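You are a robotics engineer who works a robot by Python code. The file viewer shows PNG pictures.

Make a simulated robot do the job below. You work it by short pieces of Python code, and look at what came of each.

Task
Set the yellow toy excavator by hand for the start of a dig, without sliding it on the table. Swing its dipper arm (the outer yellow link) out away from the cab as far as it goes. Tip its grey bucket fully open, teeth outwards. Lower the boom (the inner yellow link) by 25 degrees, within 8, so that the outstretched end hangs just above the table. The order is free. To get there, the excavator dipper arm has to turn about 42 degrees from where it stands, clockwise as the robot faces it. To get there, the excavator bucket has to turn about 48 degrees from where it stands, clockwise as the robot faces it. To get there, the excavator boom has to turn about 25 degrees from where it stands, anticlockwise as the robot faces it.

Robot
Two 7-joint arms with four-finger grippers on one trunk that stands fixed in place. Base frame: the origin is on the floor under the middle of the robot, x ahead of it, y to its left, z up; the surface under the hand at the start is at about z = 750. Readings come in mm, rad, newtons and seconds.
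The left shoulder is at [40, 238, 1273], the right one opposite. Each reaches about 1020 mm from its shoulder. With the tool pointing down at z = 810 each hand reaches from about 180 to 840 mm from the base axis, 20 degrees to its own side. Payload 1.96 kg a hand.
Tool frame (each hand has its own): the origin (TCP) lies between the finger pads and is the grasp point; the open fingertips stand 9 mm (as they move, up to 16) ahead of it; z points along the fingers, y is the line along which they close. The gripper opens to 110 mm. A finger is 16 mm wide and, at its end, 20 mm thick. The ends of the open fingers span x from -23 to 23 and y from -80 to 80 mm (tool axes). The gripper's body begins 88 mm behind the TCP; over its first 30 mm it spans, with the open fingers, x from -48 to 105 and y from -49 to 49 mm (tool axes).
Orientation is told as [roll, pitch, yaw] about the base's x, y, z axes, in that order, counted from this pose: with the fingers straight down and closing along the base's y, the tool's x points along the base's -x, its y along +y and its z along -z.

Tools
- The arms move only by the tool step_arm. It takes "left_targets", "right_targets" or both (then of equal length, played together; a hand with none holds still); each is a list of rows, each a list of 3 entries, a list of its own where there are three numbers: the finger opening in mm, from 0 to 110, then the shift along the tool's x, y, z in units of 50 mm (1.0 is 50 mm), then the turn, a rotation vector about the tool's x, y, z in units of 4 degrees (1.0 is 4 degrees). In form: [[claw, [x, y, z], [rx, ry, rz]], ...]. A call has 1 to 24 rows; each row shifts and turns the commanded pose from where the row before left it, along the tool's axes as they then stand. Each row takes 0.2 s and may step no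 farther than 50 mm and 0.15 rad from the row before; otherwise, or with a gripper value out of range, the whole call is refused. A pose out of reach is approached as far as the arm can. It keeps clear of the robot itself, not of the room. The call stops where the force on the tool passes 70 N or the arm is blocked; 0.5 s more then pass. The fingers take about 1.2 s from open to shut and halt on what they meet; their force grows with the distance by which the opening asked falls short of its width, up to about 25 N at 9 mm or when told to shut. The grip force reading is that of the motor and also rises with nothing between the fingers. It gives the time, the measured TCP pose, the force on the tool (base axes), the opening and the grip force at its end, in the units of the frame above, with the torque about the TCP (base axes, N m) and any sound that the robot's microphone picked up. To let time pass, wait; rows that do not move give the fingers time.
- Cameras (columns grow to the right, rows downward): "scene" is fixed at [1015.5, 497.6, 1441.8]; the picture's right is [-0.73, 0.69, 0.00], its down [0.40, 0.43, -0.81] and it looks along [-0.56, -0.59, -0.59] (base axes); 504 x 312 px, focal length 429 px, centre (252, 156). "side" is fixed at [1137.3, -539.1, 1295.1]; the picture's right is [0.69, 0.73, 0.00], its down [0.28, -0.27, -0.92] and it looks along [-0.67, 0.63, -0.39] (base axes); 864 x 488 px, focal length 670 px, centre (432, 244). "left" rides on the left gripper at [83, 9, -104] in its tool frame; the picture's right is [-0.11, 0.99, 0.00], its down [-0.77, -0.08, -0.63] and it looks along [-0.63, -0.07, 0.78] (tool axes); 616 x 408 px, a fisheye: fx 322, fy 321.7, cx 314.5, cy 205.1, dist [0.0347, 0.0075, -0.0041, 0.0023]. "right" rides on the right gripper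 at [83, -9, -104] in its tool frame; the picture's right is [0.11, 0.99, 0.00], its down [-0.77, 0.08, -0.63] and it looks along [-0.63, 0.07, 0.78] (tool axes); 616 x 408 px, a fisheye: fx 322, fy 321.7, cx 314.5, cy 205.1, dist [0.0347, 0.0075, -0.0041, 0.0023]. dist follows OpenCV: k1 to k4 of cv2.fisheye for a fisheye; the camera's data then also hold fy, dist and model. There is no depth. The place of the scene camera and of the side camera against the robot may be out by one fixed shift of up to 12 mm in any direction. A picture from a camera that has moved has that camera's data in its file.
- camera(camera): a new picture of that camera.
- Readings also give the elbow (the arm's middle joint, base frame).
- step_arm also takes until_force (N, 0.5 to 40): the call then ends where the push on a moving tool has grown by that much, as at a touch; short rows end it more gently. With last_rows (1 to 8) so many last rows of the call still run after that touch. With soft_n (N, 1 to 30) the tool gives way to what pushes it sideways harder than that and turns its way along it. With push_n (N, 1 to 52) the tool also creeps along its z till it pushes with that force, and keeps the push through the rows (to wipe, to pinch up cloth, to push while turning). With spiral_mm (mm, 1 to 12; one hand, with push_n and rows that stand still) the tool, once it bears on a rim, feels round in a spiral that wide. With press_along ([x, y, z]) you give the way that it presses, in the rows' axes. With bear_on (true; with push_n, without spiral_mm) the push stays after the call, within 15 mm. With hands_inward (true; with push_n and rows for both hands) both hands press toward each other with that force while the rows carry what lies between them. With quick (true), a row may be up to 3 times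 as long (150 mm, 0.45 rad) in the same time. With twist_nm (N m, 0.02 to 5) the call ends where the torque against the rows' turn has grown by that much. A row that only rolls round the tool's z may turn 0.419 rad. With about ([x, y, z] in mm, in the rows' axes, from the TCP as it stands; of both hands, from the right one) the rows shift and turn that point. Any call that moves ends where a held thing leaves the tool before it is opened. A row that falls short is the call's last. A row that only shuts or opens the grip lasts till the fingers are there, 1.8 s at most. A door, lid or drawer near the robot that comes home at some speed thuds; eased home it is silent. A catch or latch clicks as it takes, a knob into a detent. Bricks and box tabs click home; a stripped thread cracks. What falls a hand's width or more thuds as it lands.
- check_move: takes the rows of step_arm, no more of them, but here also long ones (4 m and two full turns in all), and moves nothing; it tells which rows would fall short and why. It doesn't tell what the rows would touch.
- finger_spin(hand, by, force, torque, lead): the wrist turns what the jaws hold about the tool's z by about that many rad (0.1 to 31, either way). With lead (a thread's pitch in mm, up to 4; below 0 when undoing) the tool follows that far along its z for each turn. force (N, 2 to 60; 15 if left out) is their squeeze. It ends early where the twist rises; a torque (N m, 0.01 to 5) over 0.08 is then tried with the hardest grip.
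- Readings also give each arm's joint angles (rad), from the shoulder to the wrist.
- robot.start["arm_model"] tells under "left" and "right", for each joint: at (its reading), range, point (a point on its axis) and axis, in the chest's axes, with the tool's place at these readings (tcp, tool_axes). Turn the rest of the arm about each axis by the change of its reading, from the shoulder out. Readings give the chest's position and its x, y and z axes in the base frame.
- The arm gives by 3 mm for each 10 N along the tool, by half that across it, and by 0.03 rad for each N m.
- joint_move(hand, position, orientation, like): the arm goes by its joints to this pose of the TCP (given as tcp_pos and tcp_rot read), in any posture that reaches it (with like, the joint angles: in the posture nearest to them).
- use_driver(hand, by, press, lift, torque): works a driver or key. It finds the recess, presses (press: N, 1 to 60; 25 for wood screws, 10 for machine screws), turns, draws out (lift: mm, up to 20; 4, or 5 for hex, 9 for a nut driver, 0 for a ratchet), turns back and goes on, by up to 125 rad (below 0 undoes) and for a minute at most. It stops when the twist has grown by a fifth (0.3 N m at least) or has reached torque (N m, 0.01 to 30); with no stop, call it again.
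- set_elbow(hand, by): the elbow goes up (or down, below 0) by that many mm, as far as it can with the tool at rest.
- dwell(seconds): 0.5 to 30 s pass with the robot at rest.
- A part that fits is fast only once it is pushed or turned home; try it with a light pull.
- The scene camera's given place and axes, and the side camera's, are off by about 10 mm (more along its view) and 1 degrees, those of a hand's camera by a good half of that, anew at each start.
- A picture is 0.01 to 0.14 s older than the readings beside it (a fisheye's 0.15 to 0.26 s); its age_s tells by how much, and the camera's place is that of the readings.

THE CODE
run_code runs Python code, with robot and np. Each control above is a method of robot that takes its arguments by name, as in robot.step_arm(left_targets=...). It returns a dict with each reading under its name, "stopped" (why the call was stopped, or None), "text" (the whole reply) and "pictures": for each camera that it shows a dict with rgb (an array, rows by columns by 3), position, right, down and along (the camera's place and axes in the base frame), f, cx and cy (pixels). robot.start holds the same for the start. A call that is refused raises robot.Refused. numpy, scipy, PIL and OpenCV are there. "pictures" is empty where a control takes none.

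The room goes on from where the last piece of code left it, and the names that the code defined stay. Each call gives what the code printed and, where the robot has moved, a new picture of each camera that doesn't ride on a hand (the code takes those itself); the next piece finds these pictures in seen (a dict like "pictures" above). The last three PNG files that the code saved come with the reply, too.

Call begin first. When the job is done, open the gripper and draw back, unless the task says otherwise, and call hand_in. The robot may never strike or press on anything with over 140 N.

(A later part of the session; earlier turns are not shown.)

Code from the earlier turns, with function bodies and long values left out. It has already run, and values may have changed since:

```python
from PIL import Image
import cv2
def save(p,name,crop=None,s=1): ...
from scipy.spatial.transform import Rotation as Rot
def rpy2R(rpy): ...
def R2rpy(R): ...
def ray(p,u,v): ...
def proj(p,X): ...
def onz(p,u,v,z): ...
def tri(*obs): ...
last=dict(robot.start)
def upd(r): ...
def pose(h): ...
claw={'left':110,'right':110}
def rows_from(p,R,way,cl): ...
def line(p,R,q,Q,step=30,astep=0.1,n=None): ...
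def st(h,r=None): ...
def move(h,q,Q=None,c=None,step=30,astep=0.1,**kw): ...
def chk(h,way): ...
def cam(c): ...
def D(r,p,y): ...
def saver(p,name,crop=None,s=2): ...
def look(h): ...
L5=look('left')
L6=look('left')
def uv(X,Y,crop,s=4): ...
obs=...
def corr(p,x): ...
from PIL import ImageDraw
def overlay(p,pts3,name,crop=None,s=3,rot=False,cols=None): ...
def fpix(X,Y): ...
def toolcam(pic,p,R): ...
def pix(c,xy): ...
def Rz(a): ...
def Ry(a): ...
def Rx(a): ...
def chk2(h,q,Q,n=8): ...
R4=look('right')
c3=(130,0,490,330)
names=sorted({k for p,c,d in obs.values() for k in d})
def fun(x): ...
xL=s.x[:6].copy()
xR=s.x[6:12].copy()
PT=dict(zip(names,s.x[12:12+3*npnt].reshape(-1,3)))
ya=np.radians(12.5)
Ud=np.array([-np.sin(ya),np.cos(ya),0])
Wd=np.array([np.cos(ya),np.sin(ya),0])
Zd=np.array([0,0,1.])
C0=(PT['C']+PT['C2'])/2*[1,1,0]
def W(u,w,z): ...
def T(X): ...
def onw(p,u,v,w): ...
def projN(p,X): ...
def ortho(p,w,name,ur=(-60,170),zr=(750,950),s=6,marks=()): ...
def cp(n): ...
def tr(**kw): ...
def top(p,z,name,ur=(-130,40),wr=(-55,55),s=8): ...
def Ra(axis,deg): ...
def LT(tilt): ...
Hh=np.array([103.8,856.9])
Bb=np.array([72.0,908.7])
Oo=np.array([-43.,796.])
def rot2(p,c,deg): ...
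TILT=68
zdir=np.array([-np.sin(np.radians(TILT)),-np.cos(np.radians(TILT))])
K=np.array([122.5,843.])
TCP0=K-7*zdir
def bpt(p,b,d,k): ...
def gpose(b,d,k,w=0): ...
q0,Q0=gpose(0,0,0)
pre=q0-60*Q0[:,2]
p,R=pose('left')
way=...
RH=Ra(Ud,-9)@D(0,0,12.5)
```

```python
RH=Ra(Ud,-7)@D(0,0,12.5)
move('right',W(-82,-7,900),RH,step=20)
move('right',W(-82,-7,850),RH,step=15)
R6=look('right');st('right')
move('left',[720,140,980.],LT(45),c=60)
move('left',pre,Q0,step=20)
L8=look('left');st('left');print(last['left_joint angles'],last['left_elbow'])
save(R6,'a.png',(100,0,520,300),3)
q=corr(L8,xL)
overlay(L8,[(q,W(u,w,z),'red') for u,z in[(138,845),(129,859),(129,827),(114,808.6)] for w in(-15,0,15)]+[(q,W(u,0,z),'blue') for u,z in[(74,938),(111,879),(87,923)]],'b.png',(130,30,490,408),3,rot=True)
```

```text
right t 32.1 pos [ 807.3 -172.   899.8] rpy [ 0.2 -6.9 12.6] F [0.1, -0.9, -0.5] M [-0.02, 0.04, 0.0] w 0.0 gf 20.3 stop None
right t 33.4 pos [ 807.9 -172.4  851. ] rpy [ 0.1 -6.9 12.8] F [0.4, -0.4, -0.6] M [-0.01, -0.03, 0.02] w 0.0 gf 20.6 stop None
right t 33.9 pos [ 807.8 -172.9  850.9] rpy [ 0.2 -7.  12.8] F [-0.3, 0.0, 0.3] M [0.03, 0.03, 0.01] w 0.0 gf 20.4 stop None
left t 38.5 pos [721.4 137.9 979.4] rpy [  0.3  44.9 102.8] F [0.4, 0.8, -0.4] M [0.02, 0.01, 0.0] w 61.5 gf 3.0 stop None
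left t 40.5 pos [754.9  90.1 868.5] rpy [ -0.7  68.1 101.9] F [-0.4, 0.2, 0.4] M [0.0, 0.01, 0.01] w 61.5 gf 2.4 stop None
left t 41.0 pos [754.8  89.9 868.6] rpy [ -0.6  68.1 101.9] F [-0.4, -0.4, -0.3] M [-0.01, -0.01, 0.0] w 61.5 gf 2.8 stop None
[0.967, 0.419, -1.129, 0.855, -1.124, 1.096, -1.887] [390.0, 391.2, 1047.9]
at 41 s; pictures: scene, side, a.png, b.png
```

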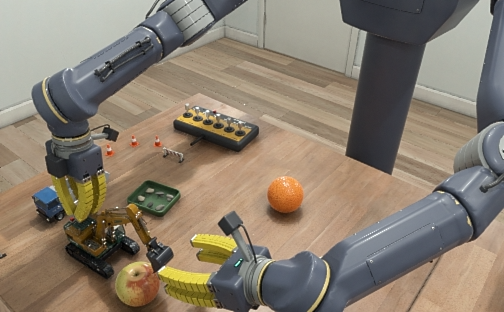

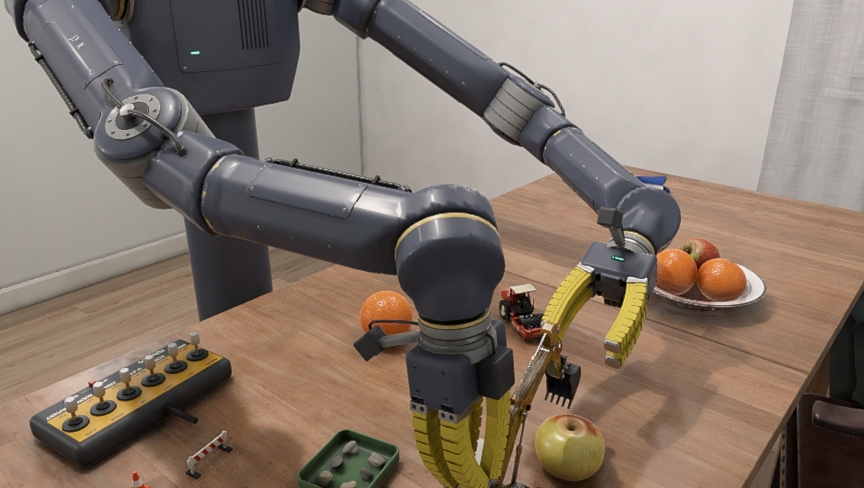

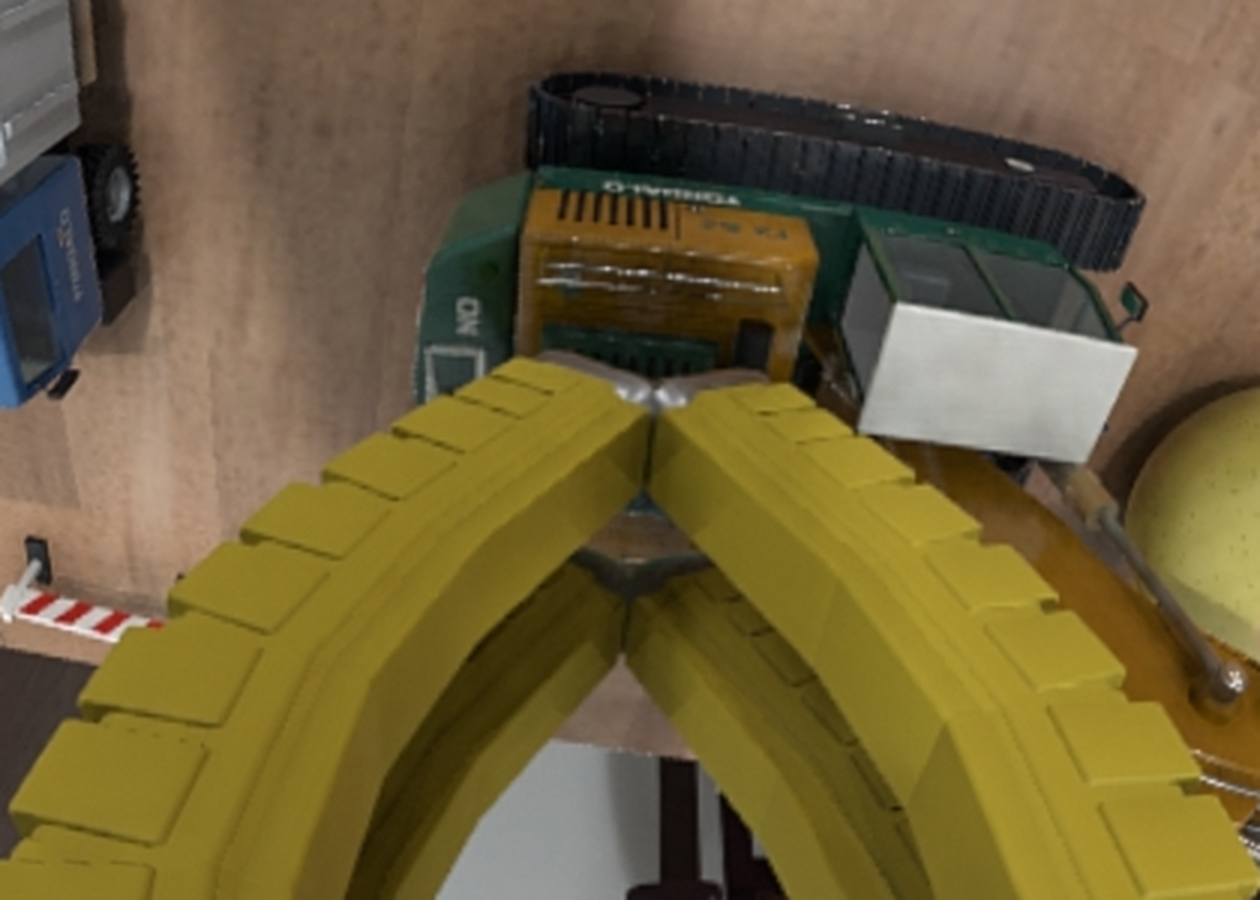

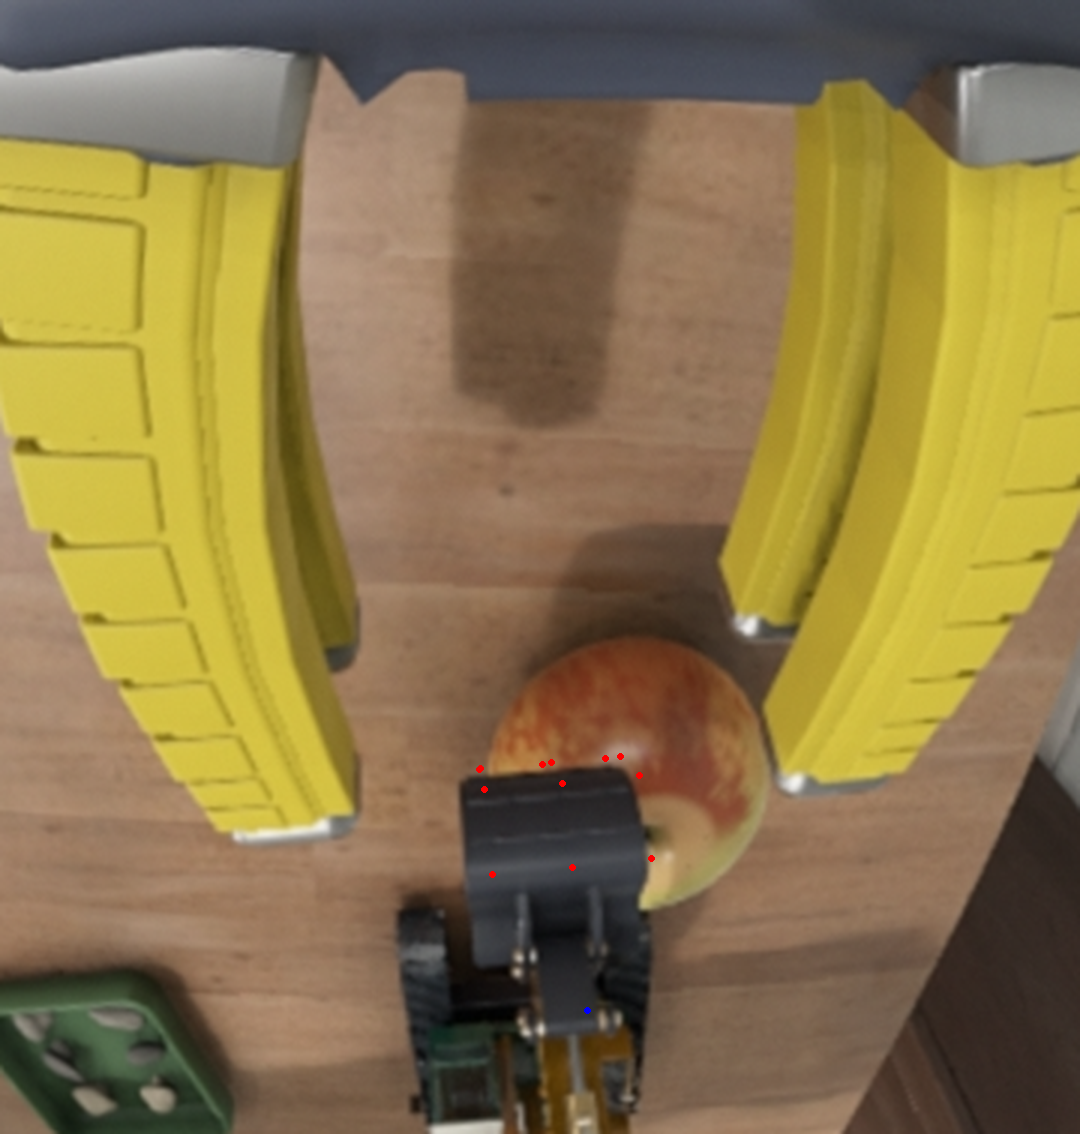

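```python
base_scene=seen['scene'];base_side=seen['side']
r=move('right',W(-81,-7,822),RH,step=2,until_force=2.5)
print(r['text']);print(T(pose('right')[0]))
R7=look('right');st('right')
save(R7,'a.png',(100,0,520,300),3)
```

```text
clock: 44.0
left_tcp_pos: [754.9, 90.0, 868.7]
left_tcp_rot: [-0.01, 1.189, 1.779]
left_ft_force: [-0.3, 0.7, 0.5]
left_moment: [0.04, -0.02, -0.05]
left_grip_width: 61.5
left_gripper_force: 2.8
left_joint angles: [0.967, 0.419, -1.129, 0.855, -1.124, 1.096, -1.885]
left_elbow: [390.0, 391.2, 1047.9]
right_tcp_pos: [809.0, -172.9, 830.9]
right_tcp_rot: [0.002, -0.12, 0.213]
right_ft_force: [0.0, -0.2, 0.6]
right_moment: [0.04, 0.0, 0.0]
right_grip_width: 0.0
right_gripper_force: 20.3
right_joint angles: [1.155, 0.126, -0.986, 0.555, 1.388, -1.616, 0.609]
right_elbow: [449.7, -266.9, 1109.0]
right joints allow a turn about the tool's z of: [2.443, -3.491]
chest position: [-0.5, 0.6, 1272.9]
chest axes: [[1.0, 0.0, 0.0], [0.0, 1.0, 0.0], [0.0, 0.0, 1.0]]
stopped in row 12 (right hand): the force on the tool changed by as much as was asked; the commanded pose now lies on the row's line, as far along as the tool got
right t 44.0 pos [ 809.  -172.9  830.9] rpy [ 0.1 -6.9 12.2] F [0.0, -0.2, 0.6] M [0.04, 0.0, 0.0] w 0.0 gf 20.3 stop stopped in row 12 (right hand): the force on the tool changed by as much as was asked; the commanded pose now lies on the row's line, as far along as the tool got
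clock: 44.0
left_tcp_pos: [754.9, 90.0, 868.7]
left_tcp_rot: [-0.01, 1.189, 1.779]
left_ft_force: [-0.3, 0.7, 0.5]
left_moment: [0.04, -0.02, -0.05]
left_grip_width: 61.5
left_gripper_force: 2.8
left_joint angles: [0.967, 0.419, -1.129, 0.855, -1.124, 1.096, -1.885]
left_elbow: [390.0, 391.2, 1047.9]
right_tcp_pos: [809.0, -172.9, 830.9]
right_tcp_rot: [0.002, -0.12, 0.213]
right_ft_force: [0.0, -0.2, 0.6]
right_moment: [0.04, 0.0, 0.0]
right_grip_width: 0.0
right_gripper_force: 20.3
right_joint angles: [1.155, 0.126, -0.986, 0.555, 1.388, -1.616, 0.609]
right_elbow: [449.7, -266.9, 1109.0]
right joints allow a turn about the tool's z of: [2.443, -3.491]
chest position: [-0.5, 0.6, 1272.9]
chest axes: [[1.0, 0.0, 0.0], [0.0, 1.0, 0.0], [0.0, 0.0, 1.0]]
stopped in row 12 (right hand): the force on the tool changed by as much as was asked; the commanded pose now lies on the row's line, as far along as the tool got
[-82.841  -5.788 830.9  ]
right t 44.5 pos [ 809.  -172.9  830.9] rpy [ 0.1 -6.9 12.2] F [1.5, -0.1, 1.1] M [0.02, 0.0, -0.04] w 0.0 gf 20.0 stop None
at 44 s; pictures: scene, side, a.png
```

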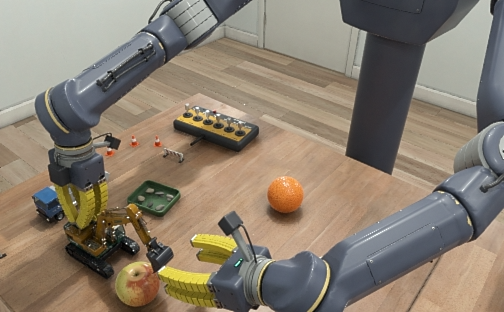

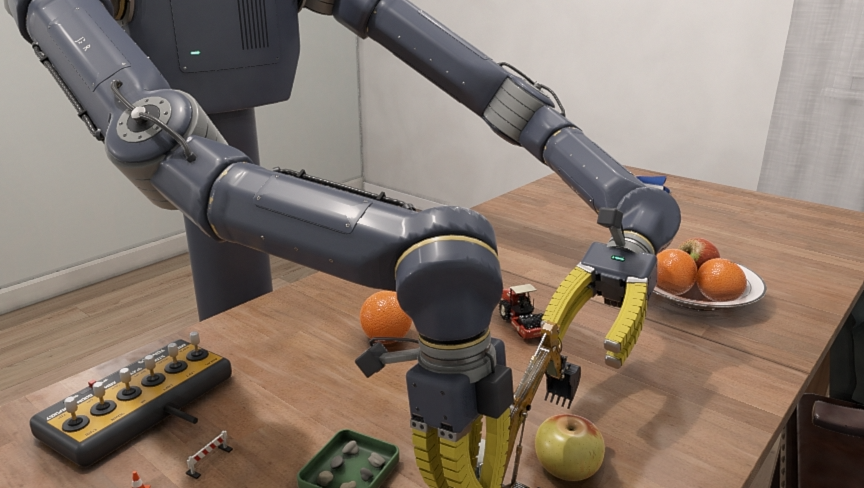

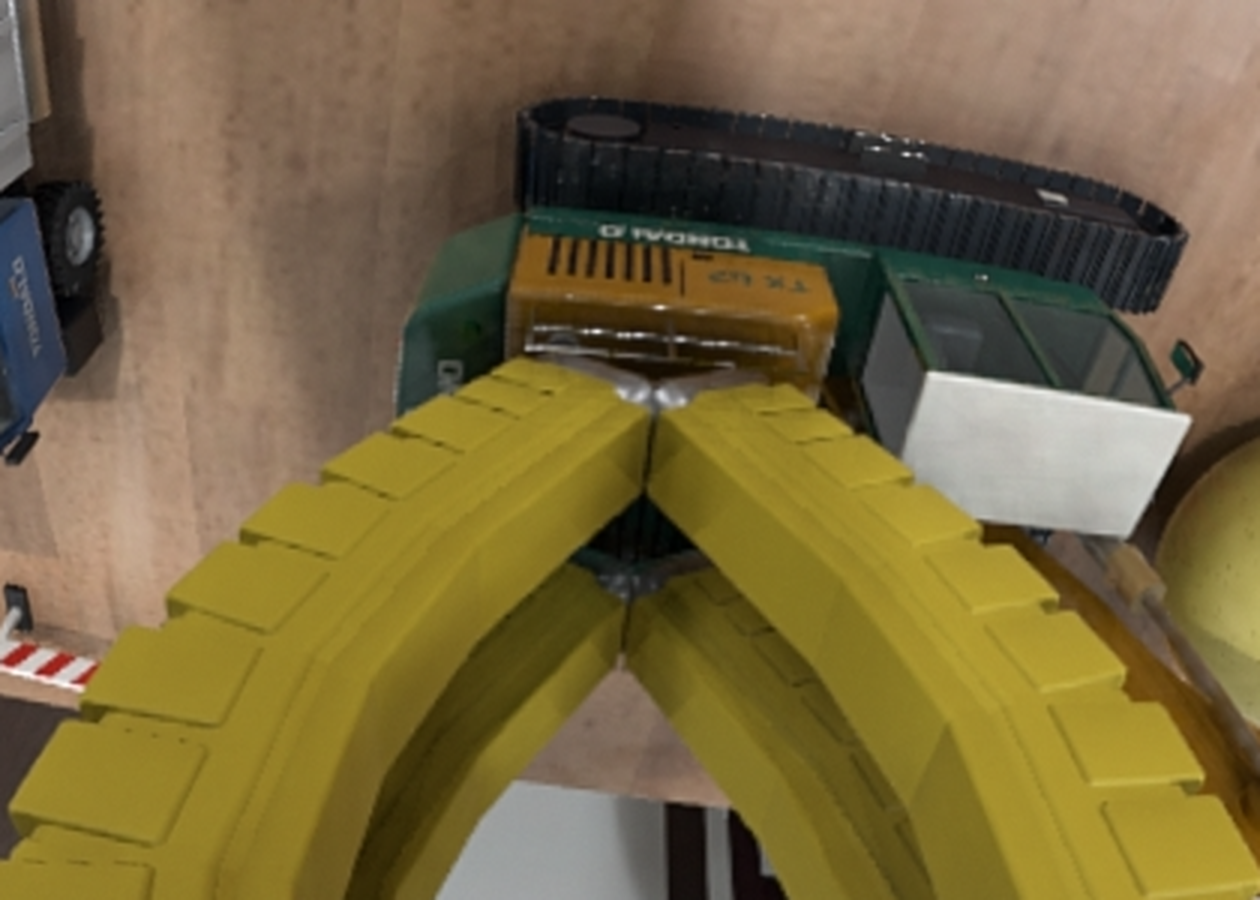

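```python
p,R=pose('right')
r=upd(robot.step_arm(right_targets=[[0,[0,0,0],[0,0,0]]]*8,push_n=12,bear_on=True,press_along=list(map(float,R.T@[0,0,-1]))))
print(r['text'][-500:]);st('right');print(T(pose('right')[0]))
R8=look('right');st('right')
L9=cam('left')
save(R8,'a.png',(100,0,520,300),3)
save(L9,'b.png',(130,0,490,300),3)
```

```text
ght_tcp_rot: [0.006, -0.117, 0.218]
right_ft_force: [-3.5, -2.2, 12.5]
right_mean force: [-1.74, -1.11, 9.17]
right_still pressing with: 12
right_moment: [0.07, 0.24, 0.05]
right_grip_width: 0.0
right_gripper_force: 19.2
right_joint angles: [1.161, 0.11, -0.983, 0.515, 1.382, -1.602, 0.579]
right_elbow: [454.2, -261.5, 1113.6]
right joints allow a turn about the tool's z of: [2.443, -3.491]
chest position: [-0.4, 0.2, 1274.1]
chest axes: [[1.0, 0.0, 0.0005], [0.0, 1.0, 0.0], [-0.0005, 0.0, 1.0]]
right t 46.2 pos [ 809.  -171.3  828.1] rpy [ 0.3 -6.7 12.5] F [-3.5, -2.2, 12.5] M [0.07, 0.24, 0.05] w 0.0 gf 19.2 stop None
[-81.279  -5.442 828.1  ]
right t 46.7 pos [ 809.  -171.3  828.1] rpy [ 0.3 -6.7 12.5] F [-4.0, -2.3, 10.4] M [0.11, 0.21, 0.05] w 0.0 gf 19.3 stop None
at 47 s; pictures: scene, side, a.png, b.png
```

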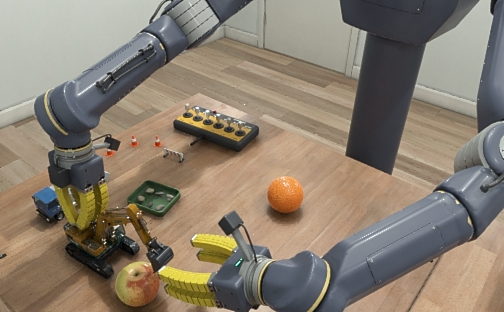

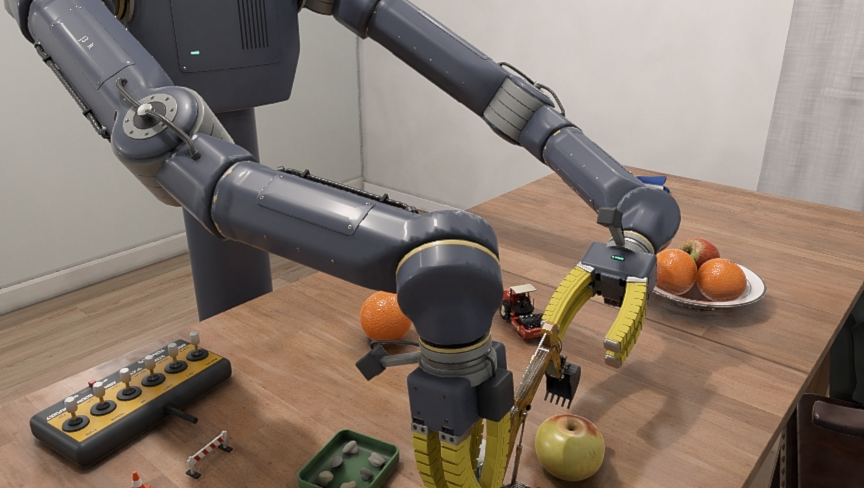

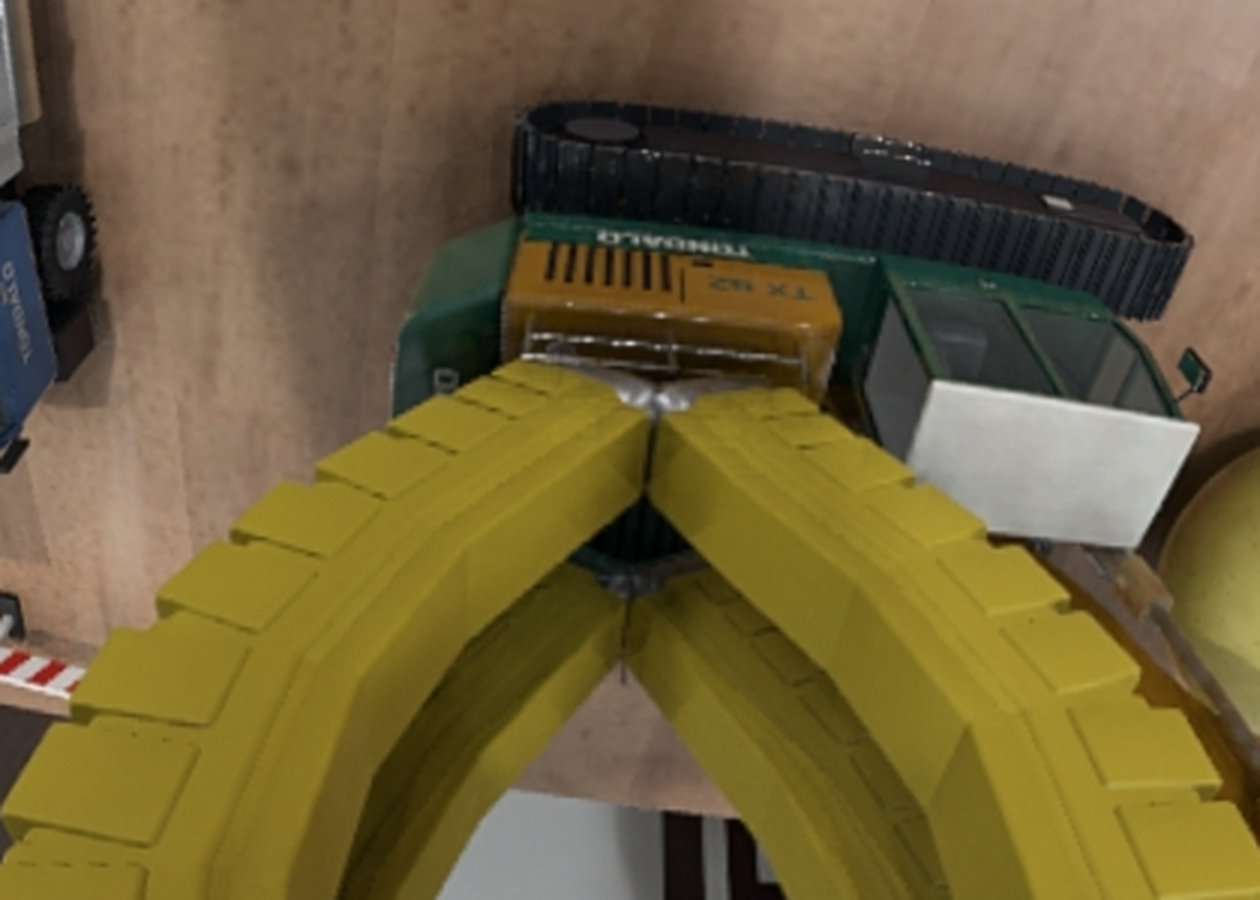

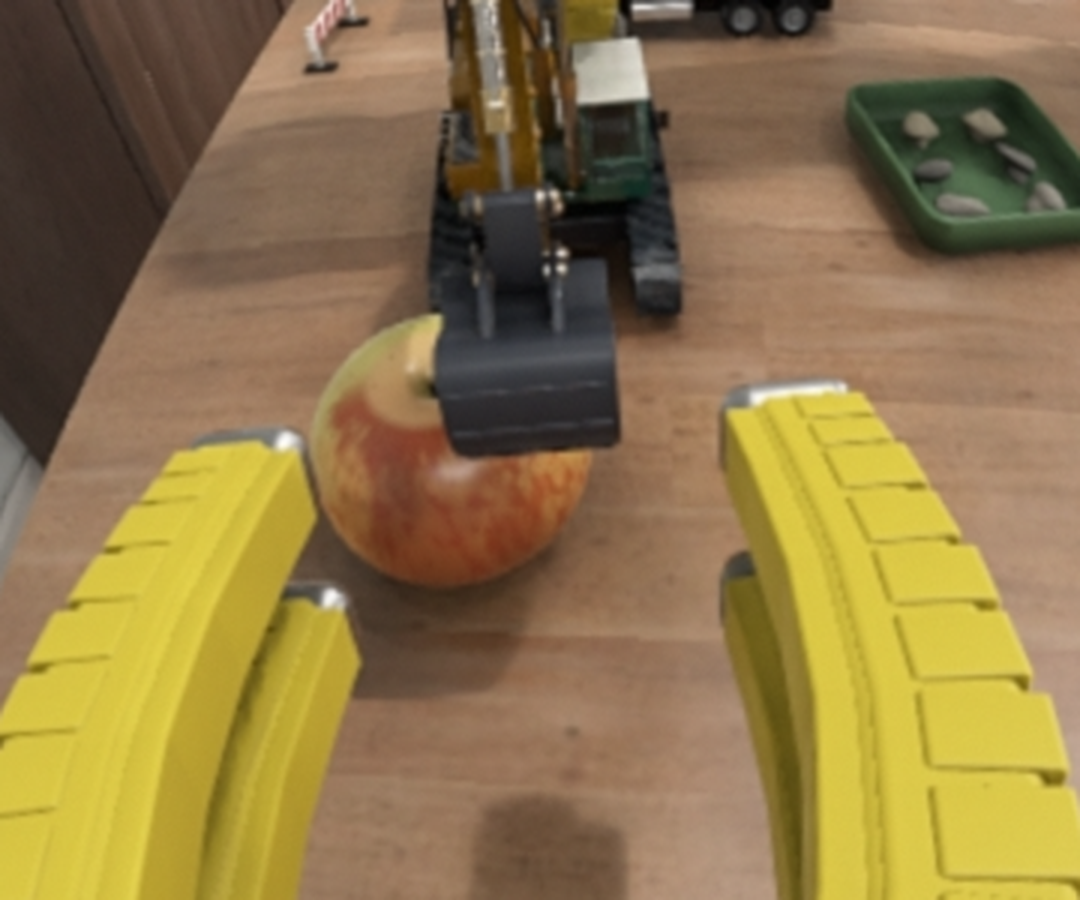

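```python
WB=-2.5
q0,Q0=gpose(0,0,0,WB)
move('left',q0-30*Q0[:,2],Q0,c=52,step=10)
r=move('left',q0,Q0,step=5,until_force=3)
L10=look('left');st('left');st('right');print(T(pose('left')[0]))
q=corr(L10,xL)
overlay(L10,[(q,W(u,w+WB,z),'red') for u,z in[(138,845),(129,859),(122.5,843)] for w in(-16.7,16.7)],'a.png',(180,60,450,300),4)
```

```text
left t 48.0 pos [759.7  60.  856.5] rpy [ -0.7  68.1 101.9] F [-0.3, -1.5, 0.5] M [0.02, 0.02, 0.01] w 52.7 gf 3.1 stop None
left t 49.7 pos [767.3  36.8 843.7] rpy [  1.   68.  103.4] F [0.4, 0.1, -0.8] M [-0.06, 0.01, -0.01] w 52.7 gf 2.6 stop None
left t 50.2 pos [767.5  36.9 843.9] rpy [  1.   68.  103.4] F [0.4, -0.2, 0.9] M [0.04, -0.02, 0.02] w 52.7 gf 3.2 stop None
right t 50.2 pos [ 809.1 -171.2  828.1] rpy [ 0.3 -6.7 12.5] F [-2.6, -2.2, 11.3] M [0.05, 0.27, 0.09] w 0.0 gf 19.6 stop None
[130.968  -0.896 843.9  ]
at 50 s; pictures: scene, side, a.png
```

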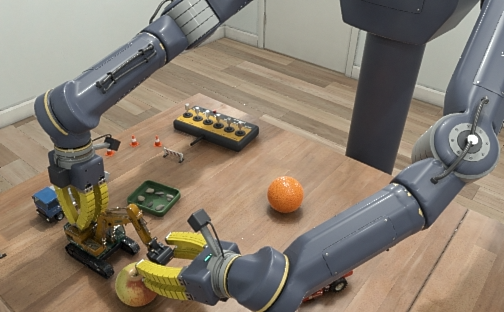

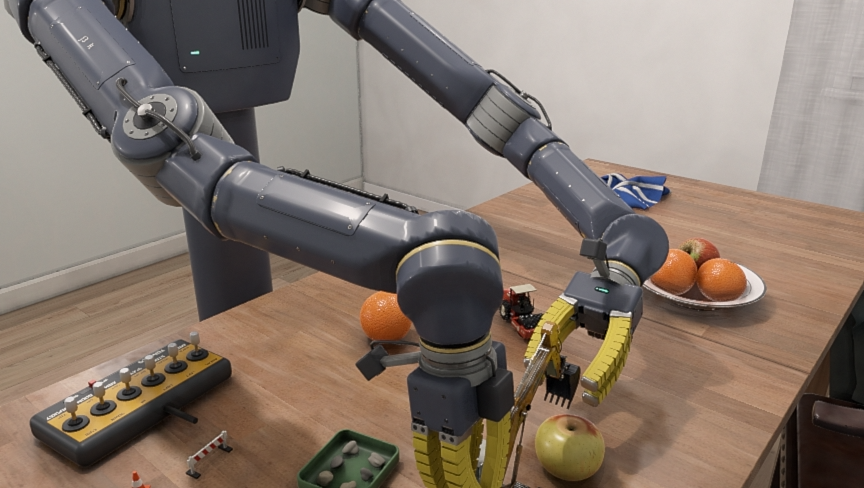

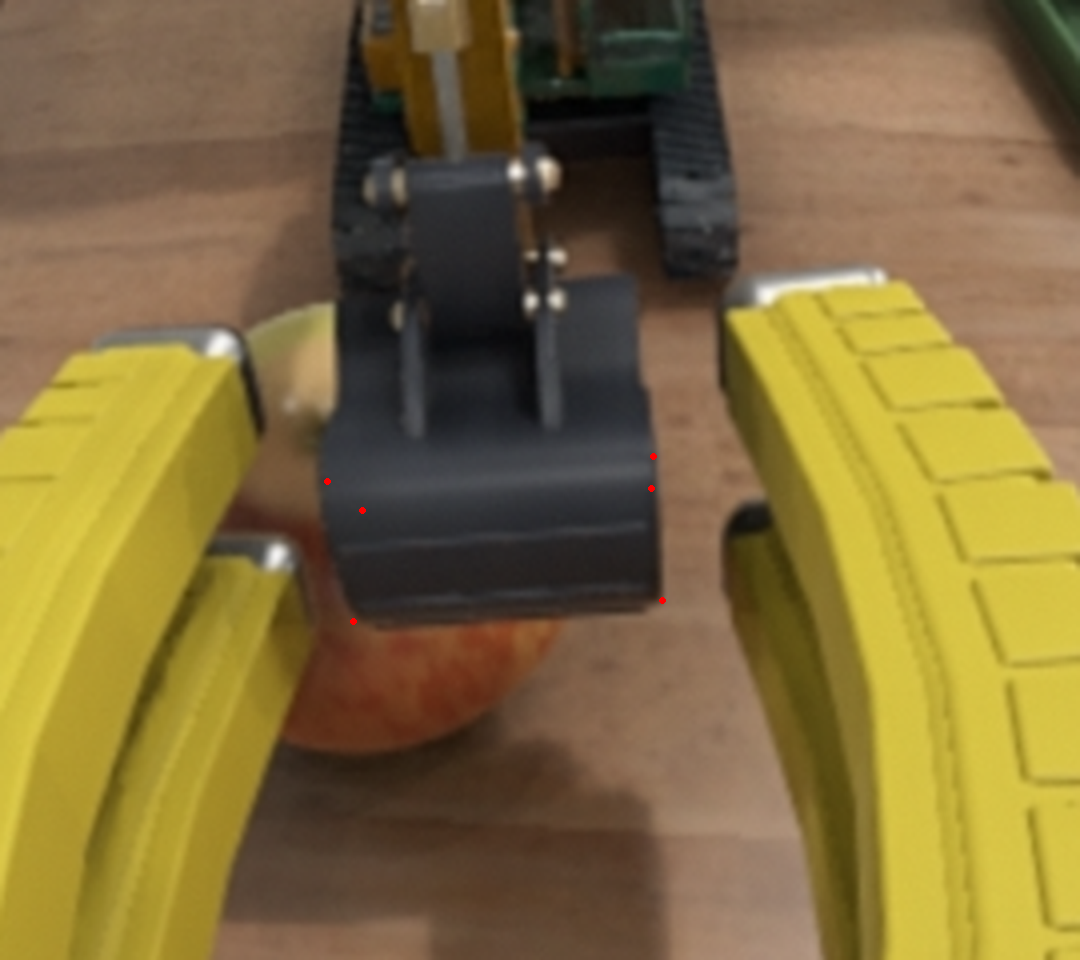

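```python
move('left',q0,Q0,step=5);upd(robot.dwell(seconds=0.5));print(T(pose('left')[0]))
for c in(42,36,31):
    upd(robot.step_arm(left_targets=[[c,[0,0,0],[0,0,0]]]*3));claw['left']=c;st('left')
L11=look('left');st('left');st('right');print(T(pose('left')[0]))
save(L11,'a.png',(180,60,450,300),4)
```

```text
left t 50.7 pos [766.2  35.  846.5] rpy [ -0.2  67.7 102.4] F [-0.4, -0.7, -0.1] M [-0.02, 0.01, 0.01] w 52.7 gf 2.8 stop None
[129.352  -2.381 846.5  ]
left t 52.4 pos [766.   35.1 846.8] rpy [ -0.2  67.7 102.4] F [0.3, 0.1, -0.1] M [-0.01, 0.0, 0.0] w 43.2 gf 3.3 stop None
left t 53.6 pos [765.8  35.  846.6] rpy [ -0.3  67.8 102.3] F [0.2, 0.0, 0.6] M [-0.02, -0.01, 0.01] w 37.5 gf 3.8 stop None
left t 54.8 pos [766.1  35.2 846.4] rpy [ -0.3  67.8 102.4] F [0.0, -0.3, -0.3] M [-0.04, 0.01, 0.03] w 33.2 gf 5.2 stop None
left t 55.3 pos [766.1  35.2 846.3] rpy [ -0.3  67.8 102.4] F [0.4, -0.8, 0.6] M [0.01, 0.02, 0.04] w 33.2 gf 5.4 stop None
right t 55.3 pos [ 809.3 -171.   828.1] rpy [ 0.3 -6.7 12.5] F [-1.0, -1.6, 11.0] M [0.08, 0.24, 0.08] w 0.0 gf 19.5 stop None
[129.612  -2.63  846.3  ]
at 55 s; pictures: scene, side, a.png
```

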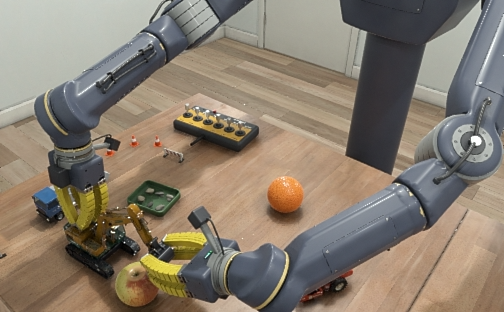

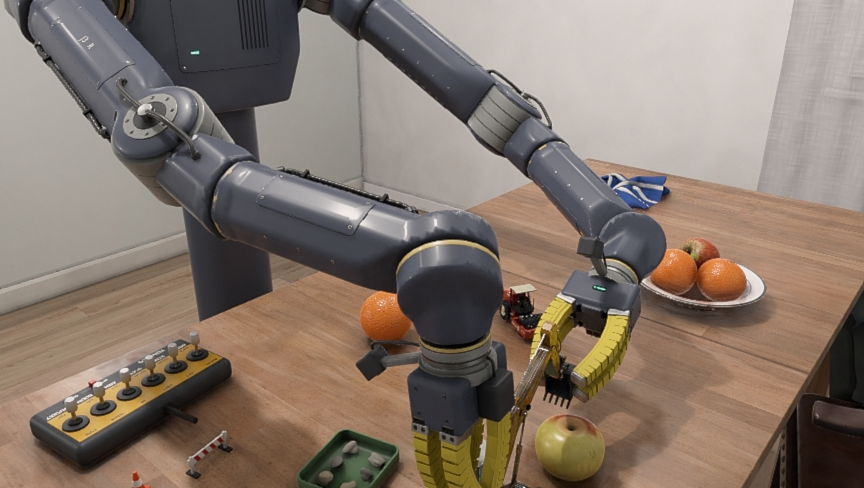

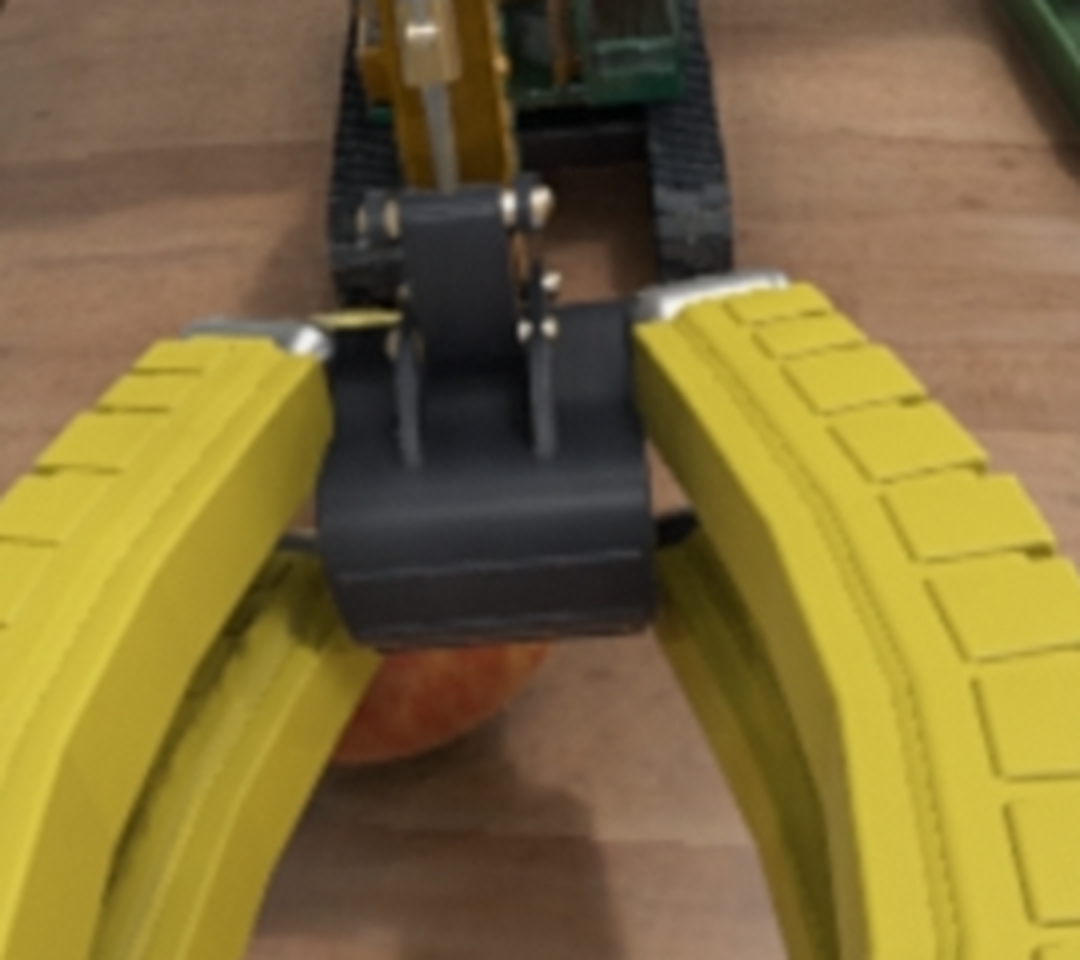

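```python
upd(robot.step_arm(left_targets=[[24,[0,0,0],[0,0,0]]]*4));claw['left']=24;st('left')
Lg=look('left')
J=np.array([0.,0,0])
def rep():
    r=upd(robot.dwell(seconds=0.6))
    p,R=pose('left');F=np.array(r.get('left_mean force',r['left_ft_force']));M=np.array(r['left_moment'])
    z=R[:,2];tilt=np.degrees(np.arctan2(-z@Ud,-z[2]))
    Fr=np.array(r.get('right_mean force',r['right_ft_force']))
    print('J',J,'tcp',T(p).round(1),'model',T(gpose(*J,WB)[0]).round(1),'tilt',round(tilt,1),'exp',TILT-J.sum(),'F uwz',np.round([F@Ud,F@Wd,F[2]],1),'M uwz',np.round([M@Ud,M@Wd,M[2]],2),'w',r['left_grip_width'],r['left_gripper_force'],'| R',T(pose('right')[0]).round(1),np.round([Fr@Ud,Fr@Wd,Fr[2]],1))
def jmove(J2,da=2,**kw):
    global J
    J2=np.array(J2,float);n=int(np.ceil(np.abs(J2-J).max()/da))
    way=[gpose(*(J+(J2-J)*t),WB) for t in np.arange(1,n+1)/n]
    r=upd(robot.step_arm(left_targets=rows_from(*gpose(*J,WB),way,claw['left']),**kw))
    if r['stopped']: print('STOP',r['stopped'])
    for ln in r['text'].split('\n'):
        if 'sound' in ln or 'hear' in ln or 'micro' in ln: print(ln)
    J=J2;rep();return r
rep()
jmove([0,0,8]);jmove([0,0,16])
La=cam('left')
def pair(a,b,name,crop=(180,20,450,300),s=2.5):
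    ims=[Image.fromarray(x['rgb']).crop(crop) for x in(a,b)]
    im=Image.fromarray(np.hstack([np.array(i) for i in ims]));im.resize((int(im.width*s),int(im.height*s)),Image.LANCZOS).save(name)
pair(Lg,La,'a.png')
```

```text
left t 56.9 pos [766.2  35.3 846.5] rpy [ -0.2  67.8 102.3] F [0.0, 1.2, 0.7] M [0.0, 0.01, 0.01] w 31.8 gf 16.9 stop None
J [0. 0. 0.] tcp [129.6  -2.4 846.7] model [129.   -2.5 845.6] tilt 67.9 exp 68.0 F uwz [ 1.4 -0.9  0.1] M uwz [ 0.   -0.02 -0.01] w 31.8 16.8 | R [-81.1  -5.1 828.1] [-0.7 -1.8 11.1]
J [0. 0. 8.] tcp [129.7  -3.  850.4] model [130.3  -2.5 849.2] tilt 59.7 exp 60.0 F uwz [ 1.4  0.1 -1.1] M uwz [0.13 0.01 0.05] w 31.8 16.8 | R [-81.   -4.4 828.2] [-0.2 -0.8 11.3]
J [ 0.  0. 16.] tcp [131.7  -4.4 852.5] model [131.1  -2.5 853. ] tilt 51.7 exp 52.0 F uwz [0.1 0.3 0.2] M uwz [ 0.07 -0.03  0.09] w 31.8 17.0 | R [-81.1  -4.3 828.2] [-0.5 -0.7 11.5]
at 62 s; pictures: scene, side, a.png
```

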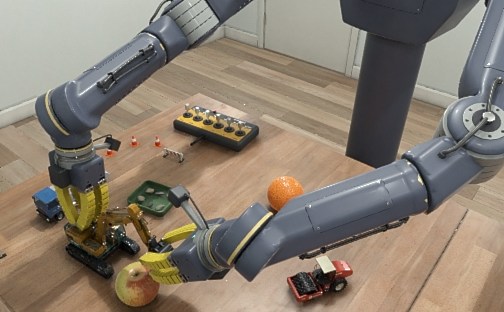

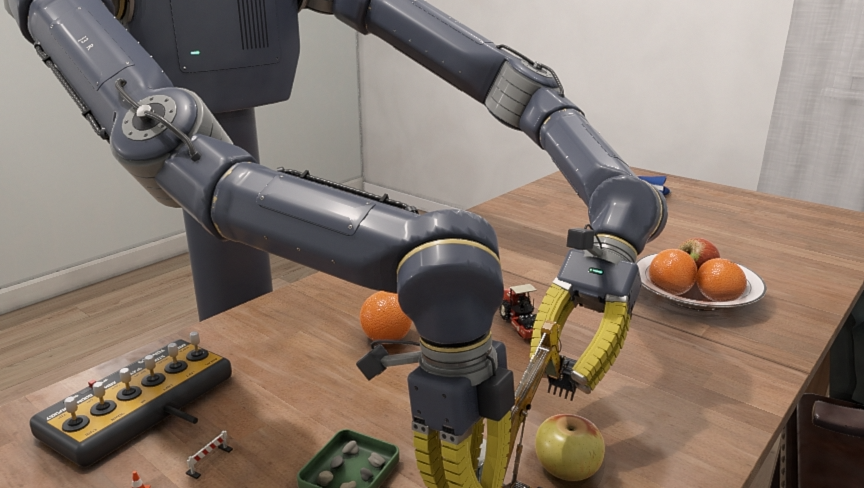

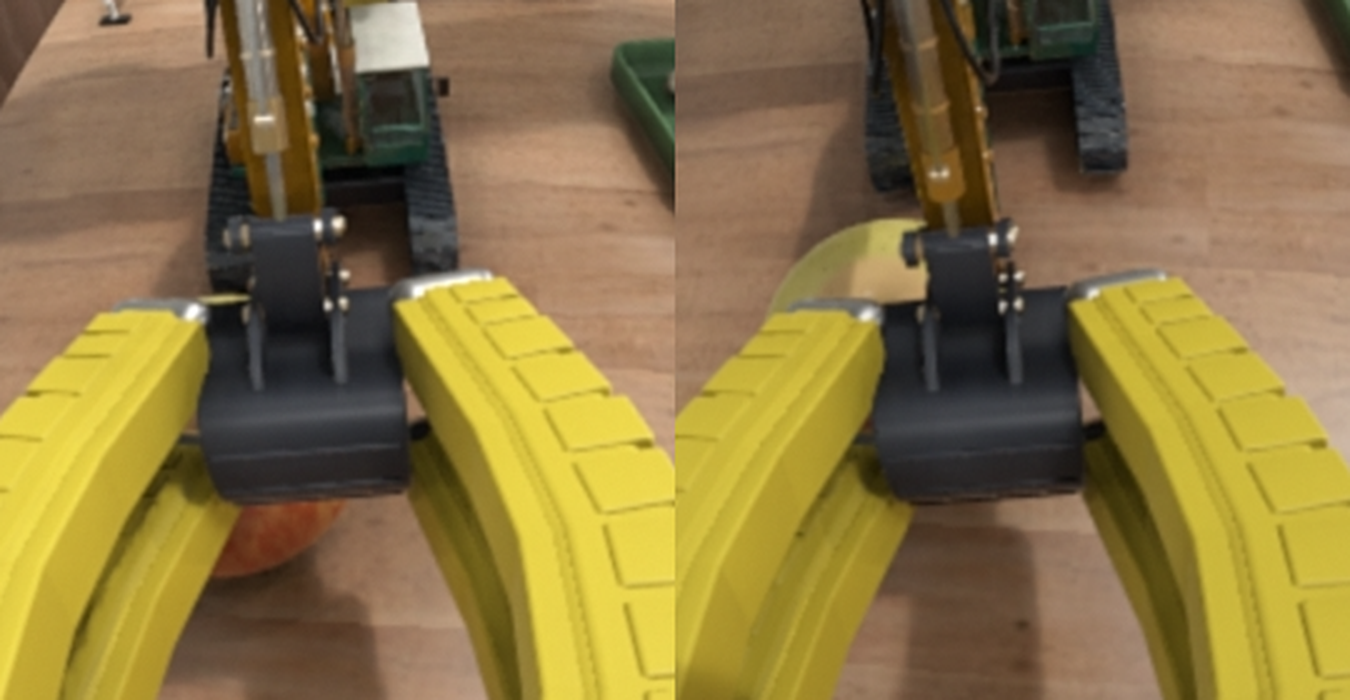

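```python
def jmove(J2,da=2,fb=0.7,**kw):
    global J
    J2=np.array(J2,float);n=max(1,int(np.ceil(np.abs(J2-J).max()/da)))
    dw=fb*(WB-T(pose('left')[0])[1])
    way=[gpose(*(J+(J2-J)*t),WB+dw*t) for t in np.arange(1,n+1)/n]
    r=upd(robot.step_arm(left_targets=rows_from(*gpose(*J,WB),way,claw['left']),**kw))
    if r['stopped']: print('STOP',r['stopped'])
    for ln in r['text'].split('\n'):
        if 'sound' in ln or 'hear' in ln or 'micro' in ln: print(ln)
    J=J2;rep();return r
for k in(24,32,40,46): jmove([0,0,k])
Lb=cam('left');pair(Lg,Lb,'a.png');print(last['left_joint angles'])
```

```text
J [ 0.  0. 24.] tcp [132.7  -2.1 859. ] model [131.4  -2.5 856.8] tilt 44.1 exp 44.0 F uwz [-0.8 -1.5 -0.5] M uwz [-0.08 -0.03 -0.09] w 31.1 15.9 | R [-81.1  -4.5 828.2] [-0.  -0.9 11.6]
J [ 0.  0. 32.] tcp [131.9  -2.4 861.4] model [131.1  -2.5 860.7] tilt 36.0 exp 36.0 F uwz [ 0.1 -0.1 -0.2] M uwz [ 0.    0.   -0.02] w 31.1 16.3 | R [-81.1  -4.4 828.2] [-0.5 -0.5 11.3]
J [ 0.  0. 40.] tcp [130.5  -1.8 865.7] model [130.3  -2.5 864.5] tilt 27.8 exp 28.0 F uwz [ 1.2 -1.1 -0.3] M uwz [-0.04  0.   -0.05] w 31.8 16.5 | R [-81.1  -4.5 828.2] [-0.6 -1.6 11.3]
J [ 0.  0. 46.] tcp [129.4  -2.4 868.6] model [129.4  -2.5 867.2] tilt 21.9 exp 22.0 F uwz [ 0.1  1.  -0.2] M uwz [0.05 0.02 0.19] w 31.6 16.9 | R [-81.2  -4.4 828.2] [ 0.  -1.  11.3]
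[1.363, 0.204, -1.73, 0.85, -1.63, 1.176, -1.127]
at 69 s; pictures: scene, side, a.png
```

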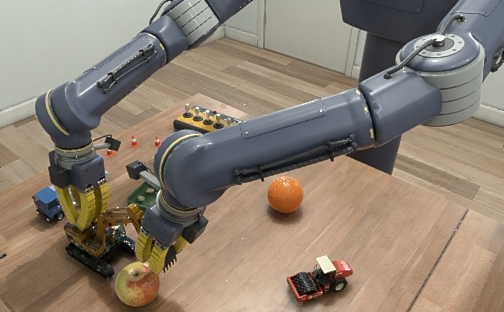

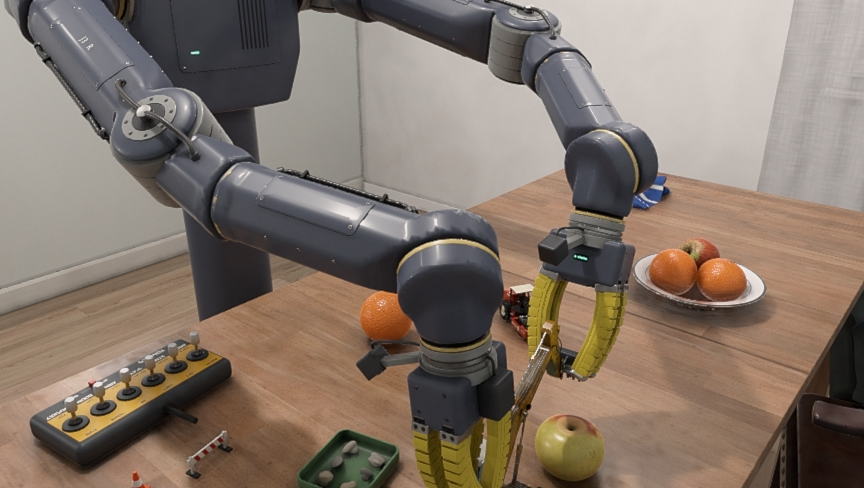

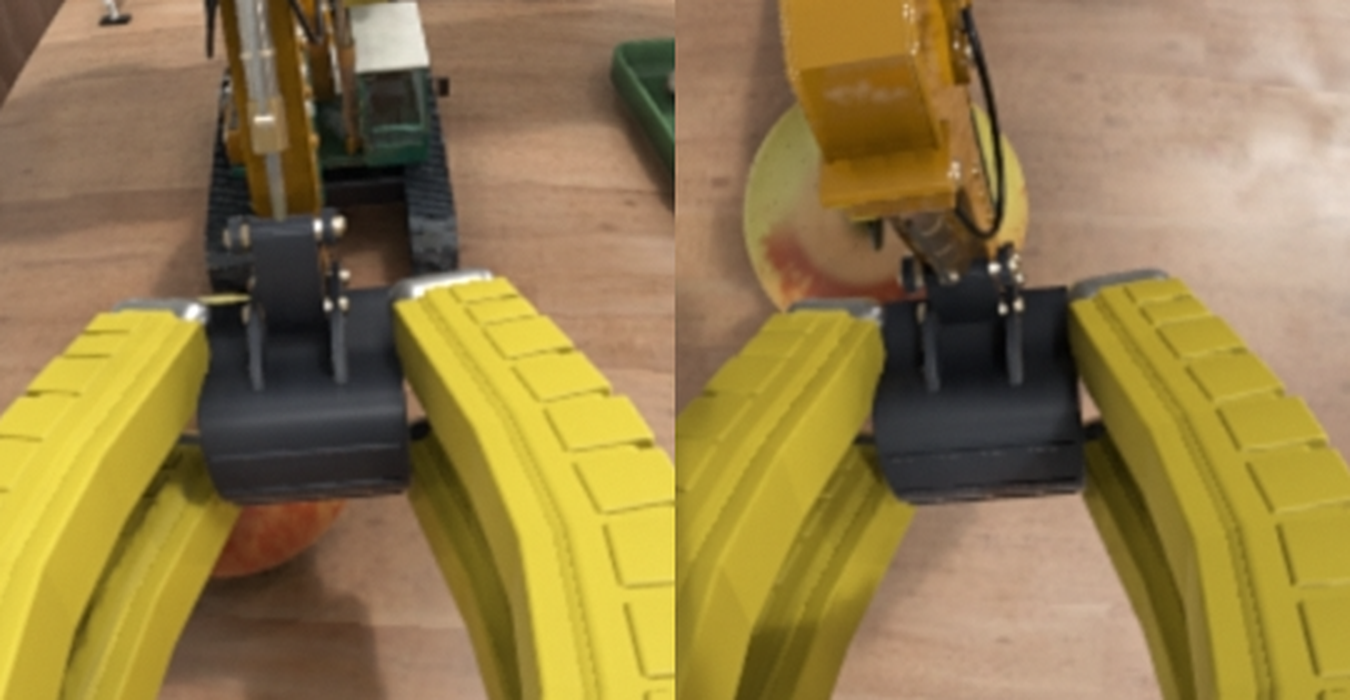

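```python
for k in(49,52,55):
    jmove([0,0,k],da=1.5)
    M=np.array(last['left_moment'])
    if abs(M@Wd)>0.15: break
Lb2=cam('left');pair(Lb,Lb2,'a.png')
```

```text
J [ 0.  0. 49.] tcp [128.1  -2.4 869.1] model [128.8  -2.5 868.5] tilt 19.1 exp 19.0 F uwz [ 0.9  0.4 -1. ] M uwz [0.09 0.01 0.16] w 31.0 16.7 | R [-81.2  -4.4 828.1] [-1.2 -0.5 11.4]
J [ 0.  0. 52.] tcp [126.8  -2.1 870.2] model [128.2  -2.5 869.8] tilt 15.9 exp 16.0 F uwz [ 0.1 -0.  -0.7] M uwz [0.02 0.03 0.04] w 31.0 16.7 | R [-81.2  -4.4 828.1] [-0.4 -0.8 11.2]
J [ 0.  0. 55.] tcp [127.7  -2.4 872.6] model [127.5  -2.5 871.1] tilt 12.9 exp 13.0 F uwz [ 1.8  1.  -0.3] M uwz [ 0.02 -0.01  0.15] w 31.1 16.9 | R [-81.5  -4.3 828.3] [-1.   0.1 11.8]
at 73 s; pictures: scene, side, a.png
```

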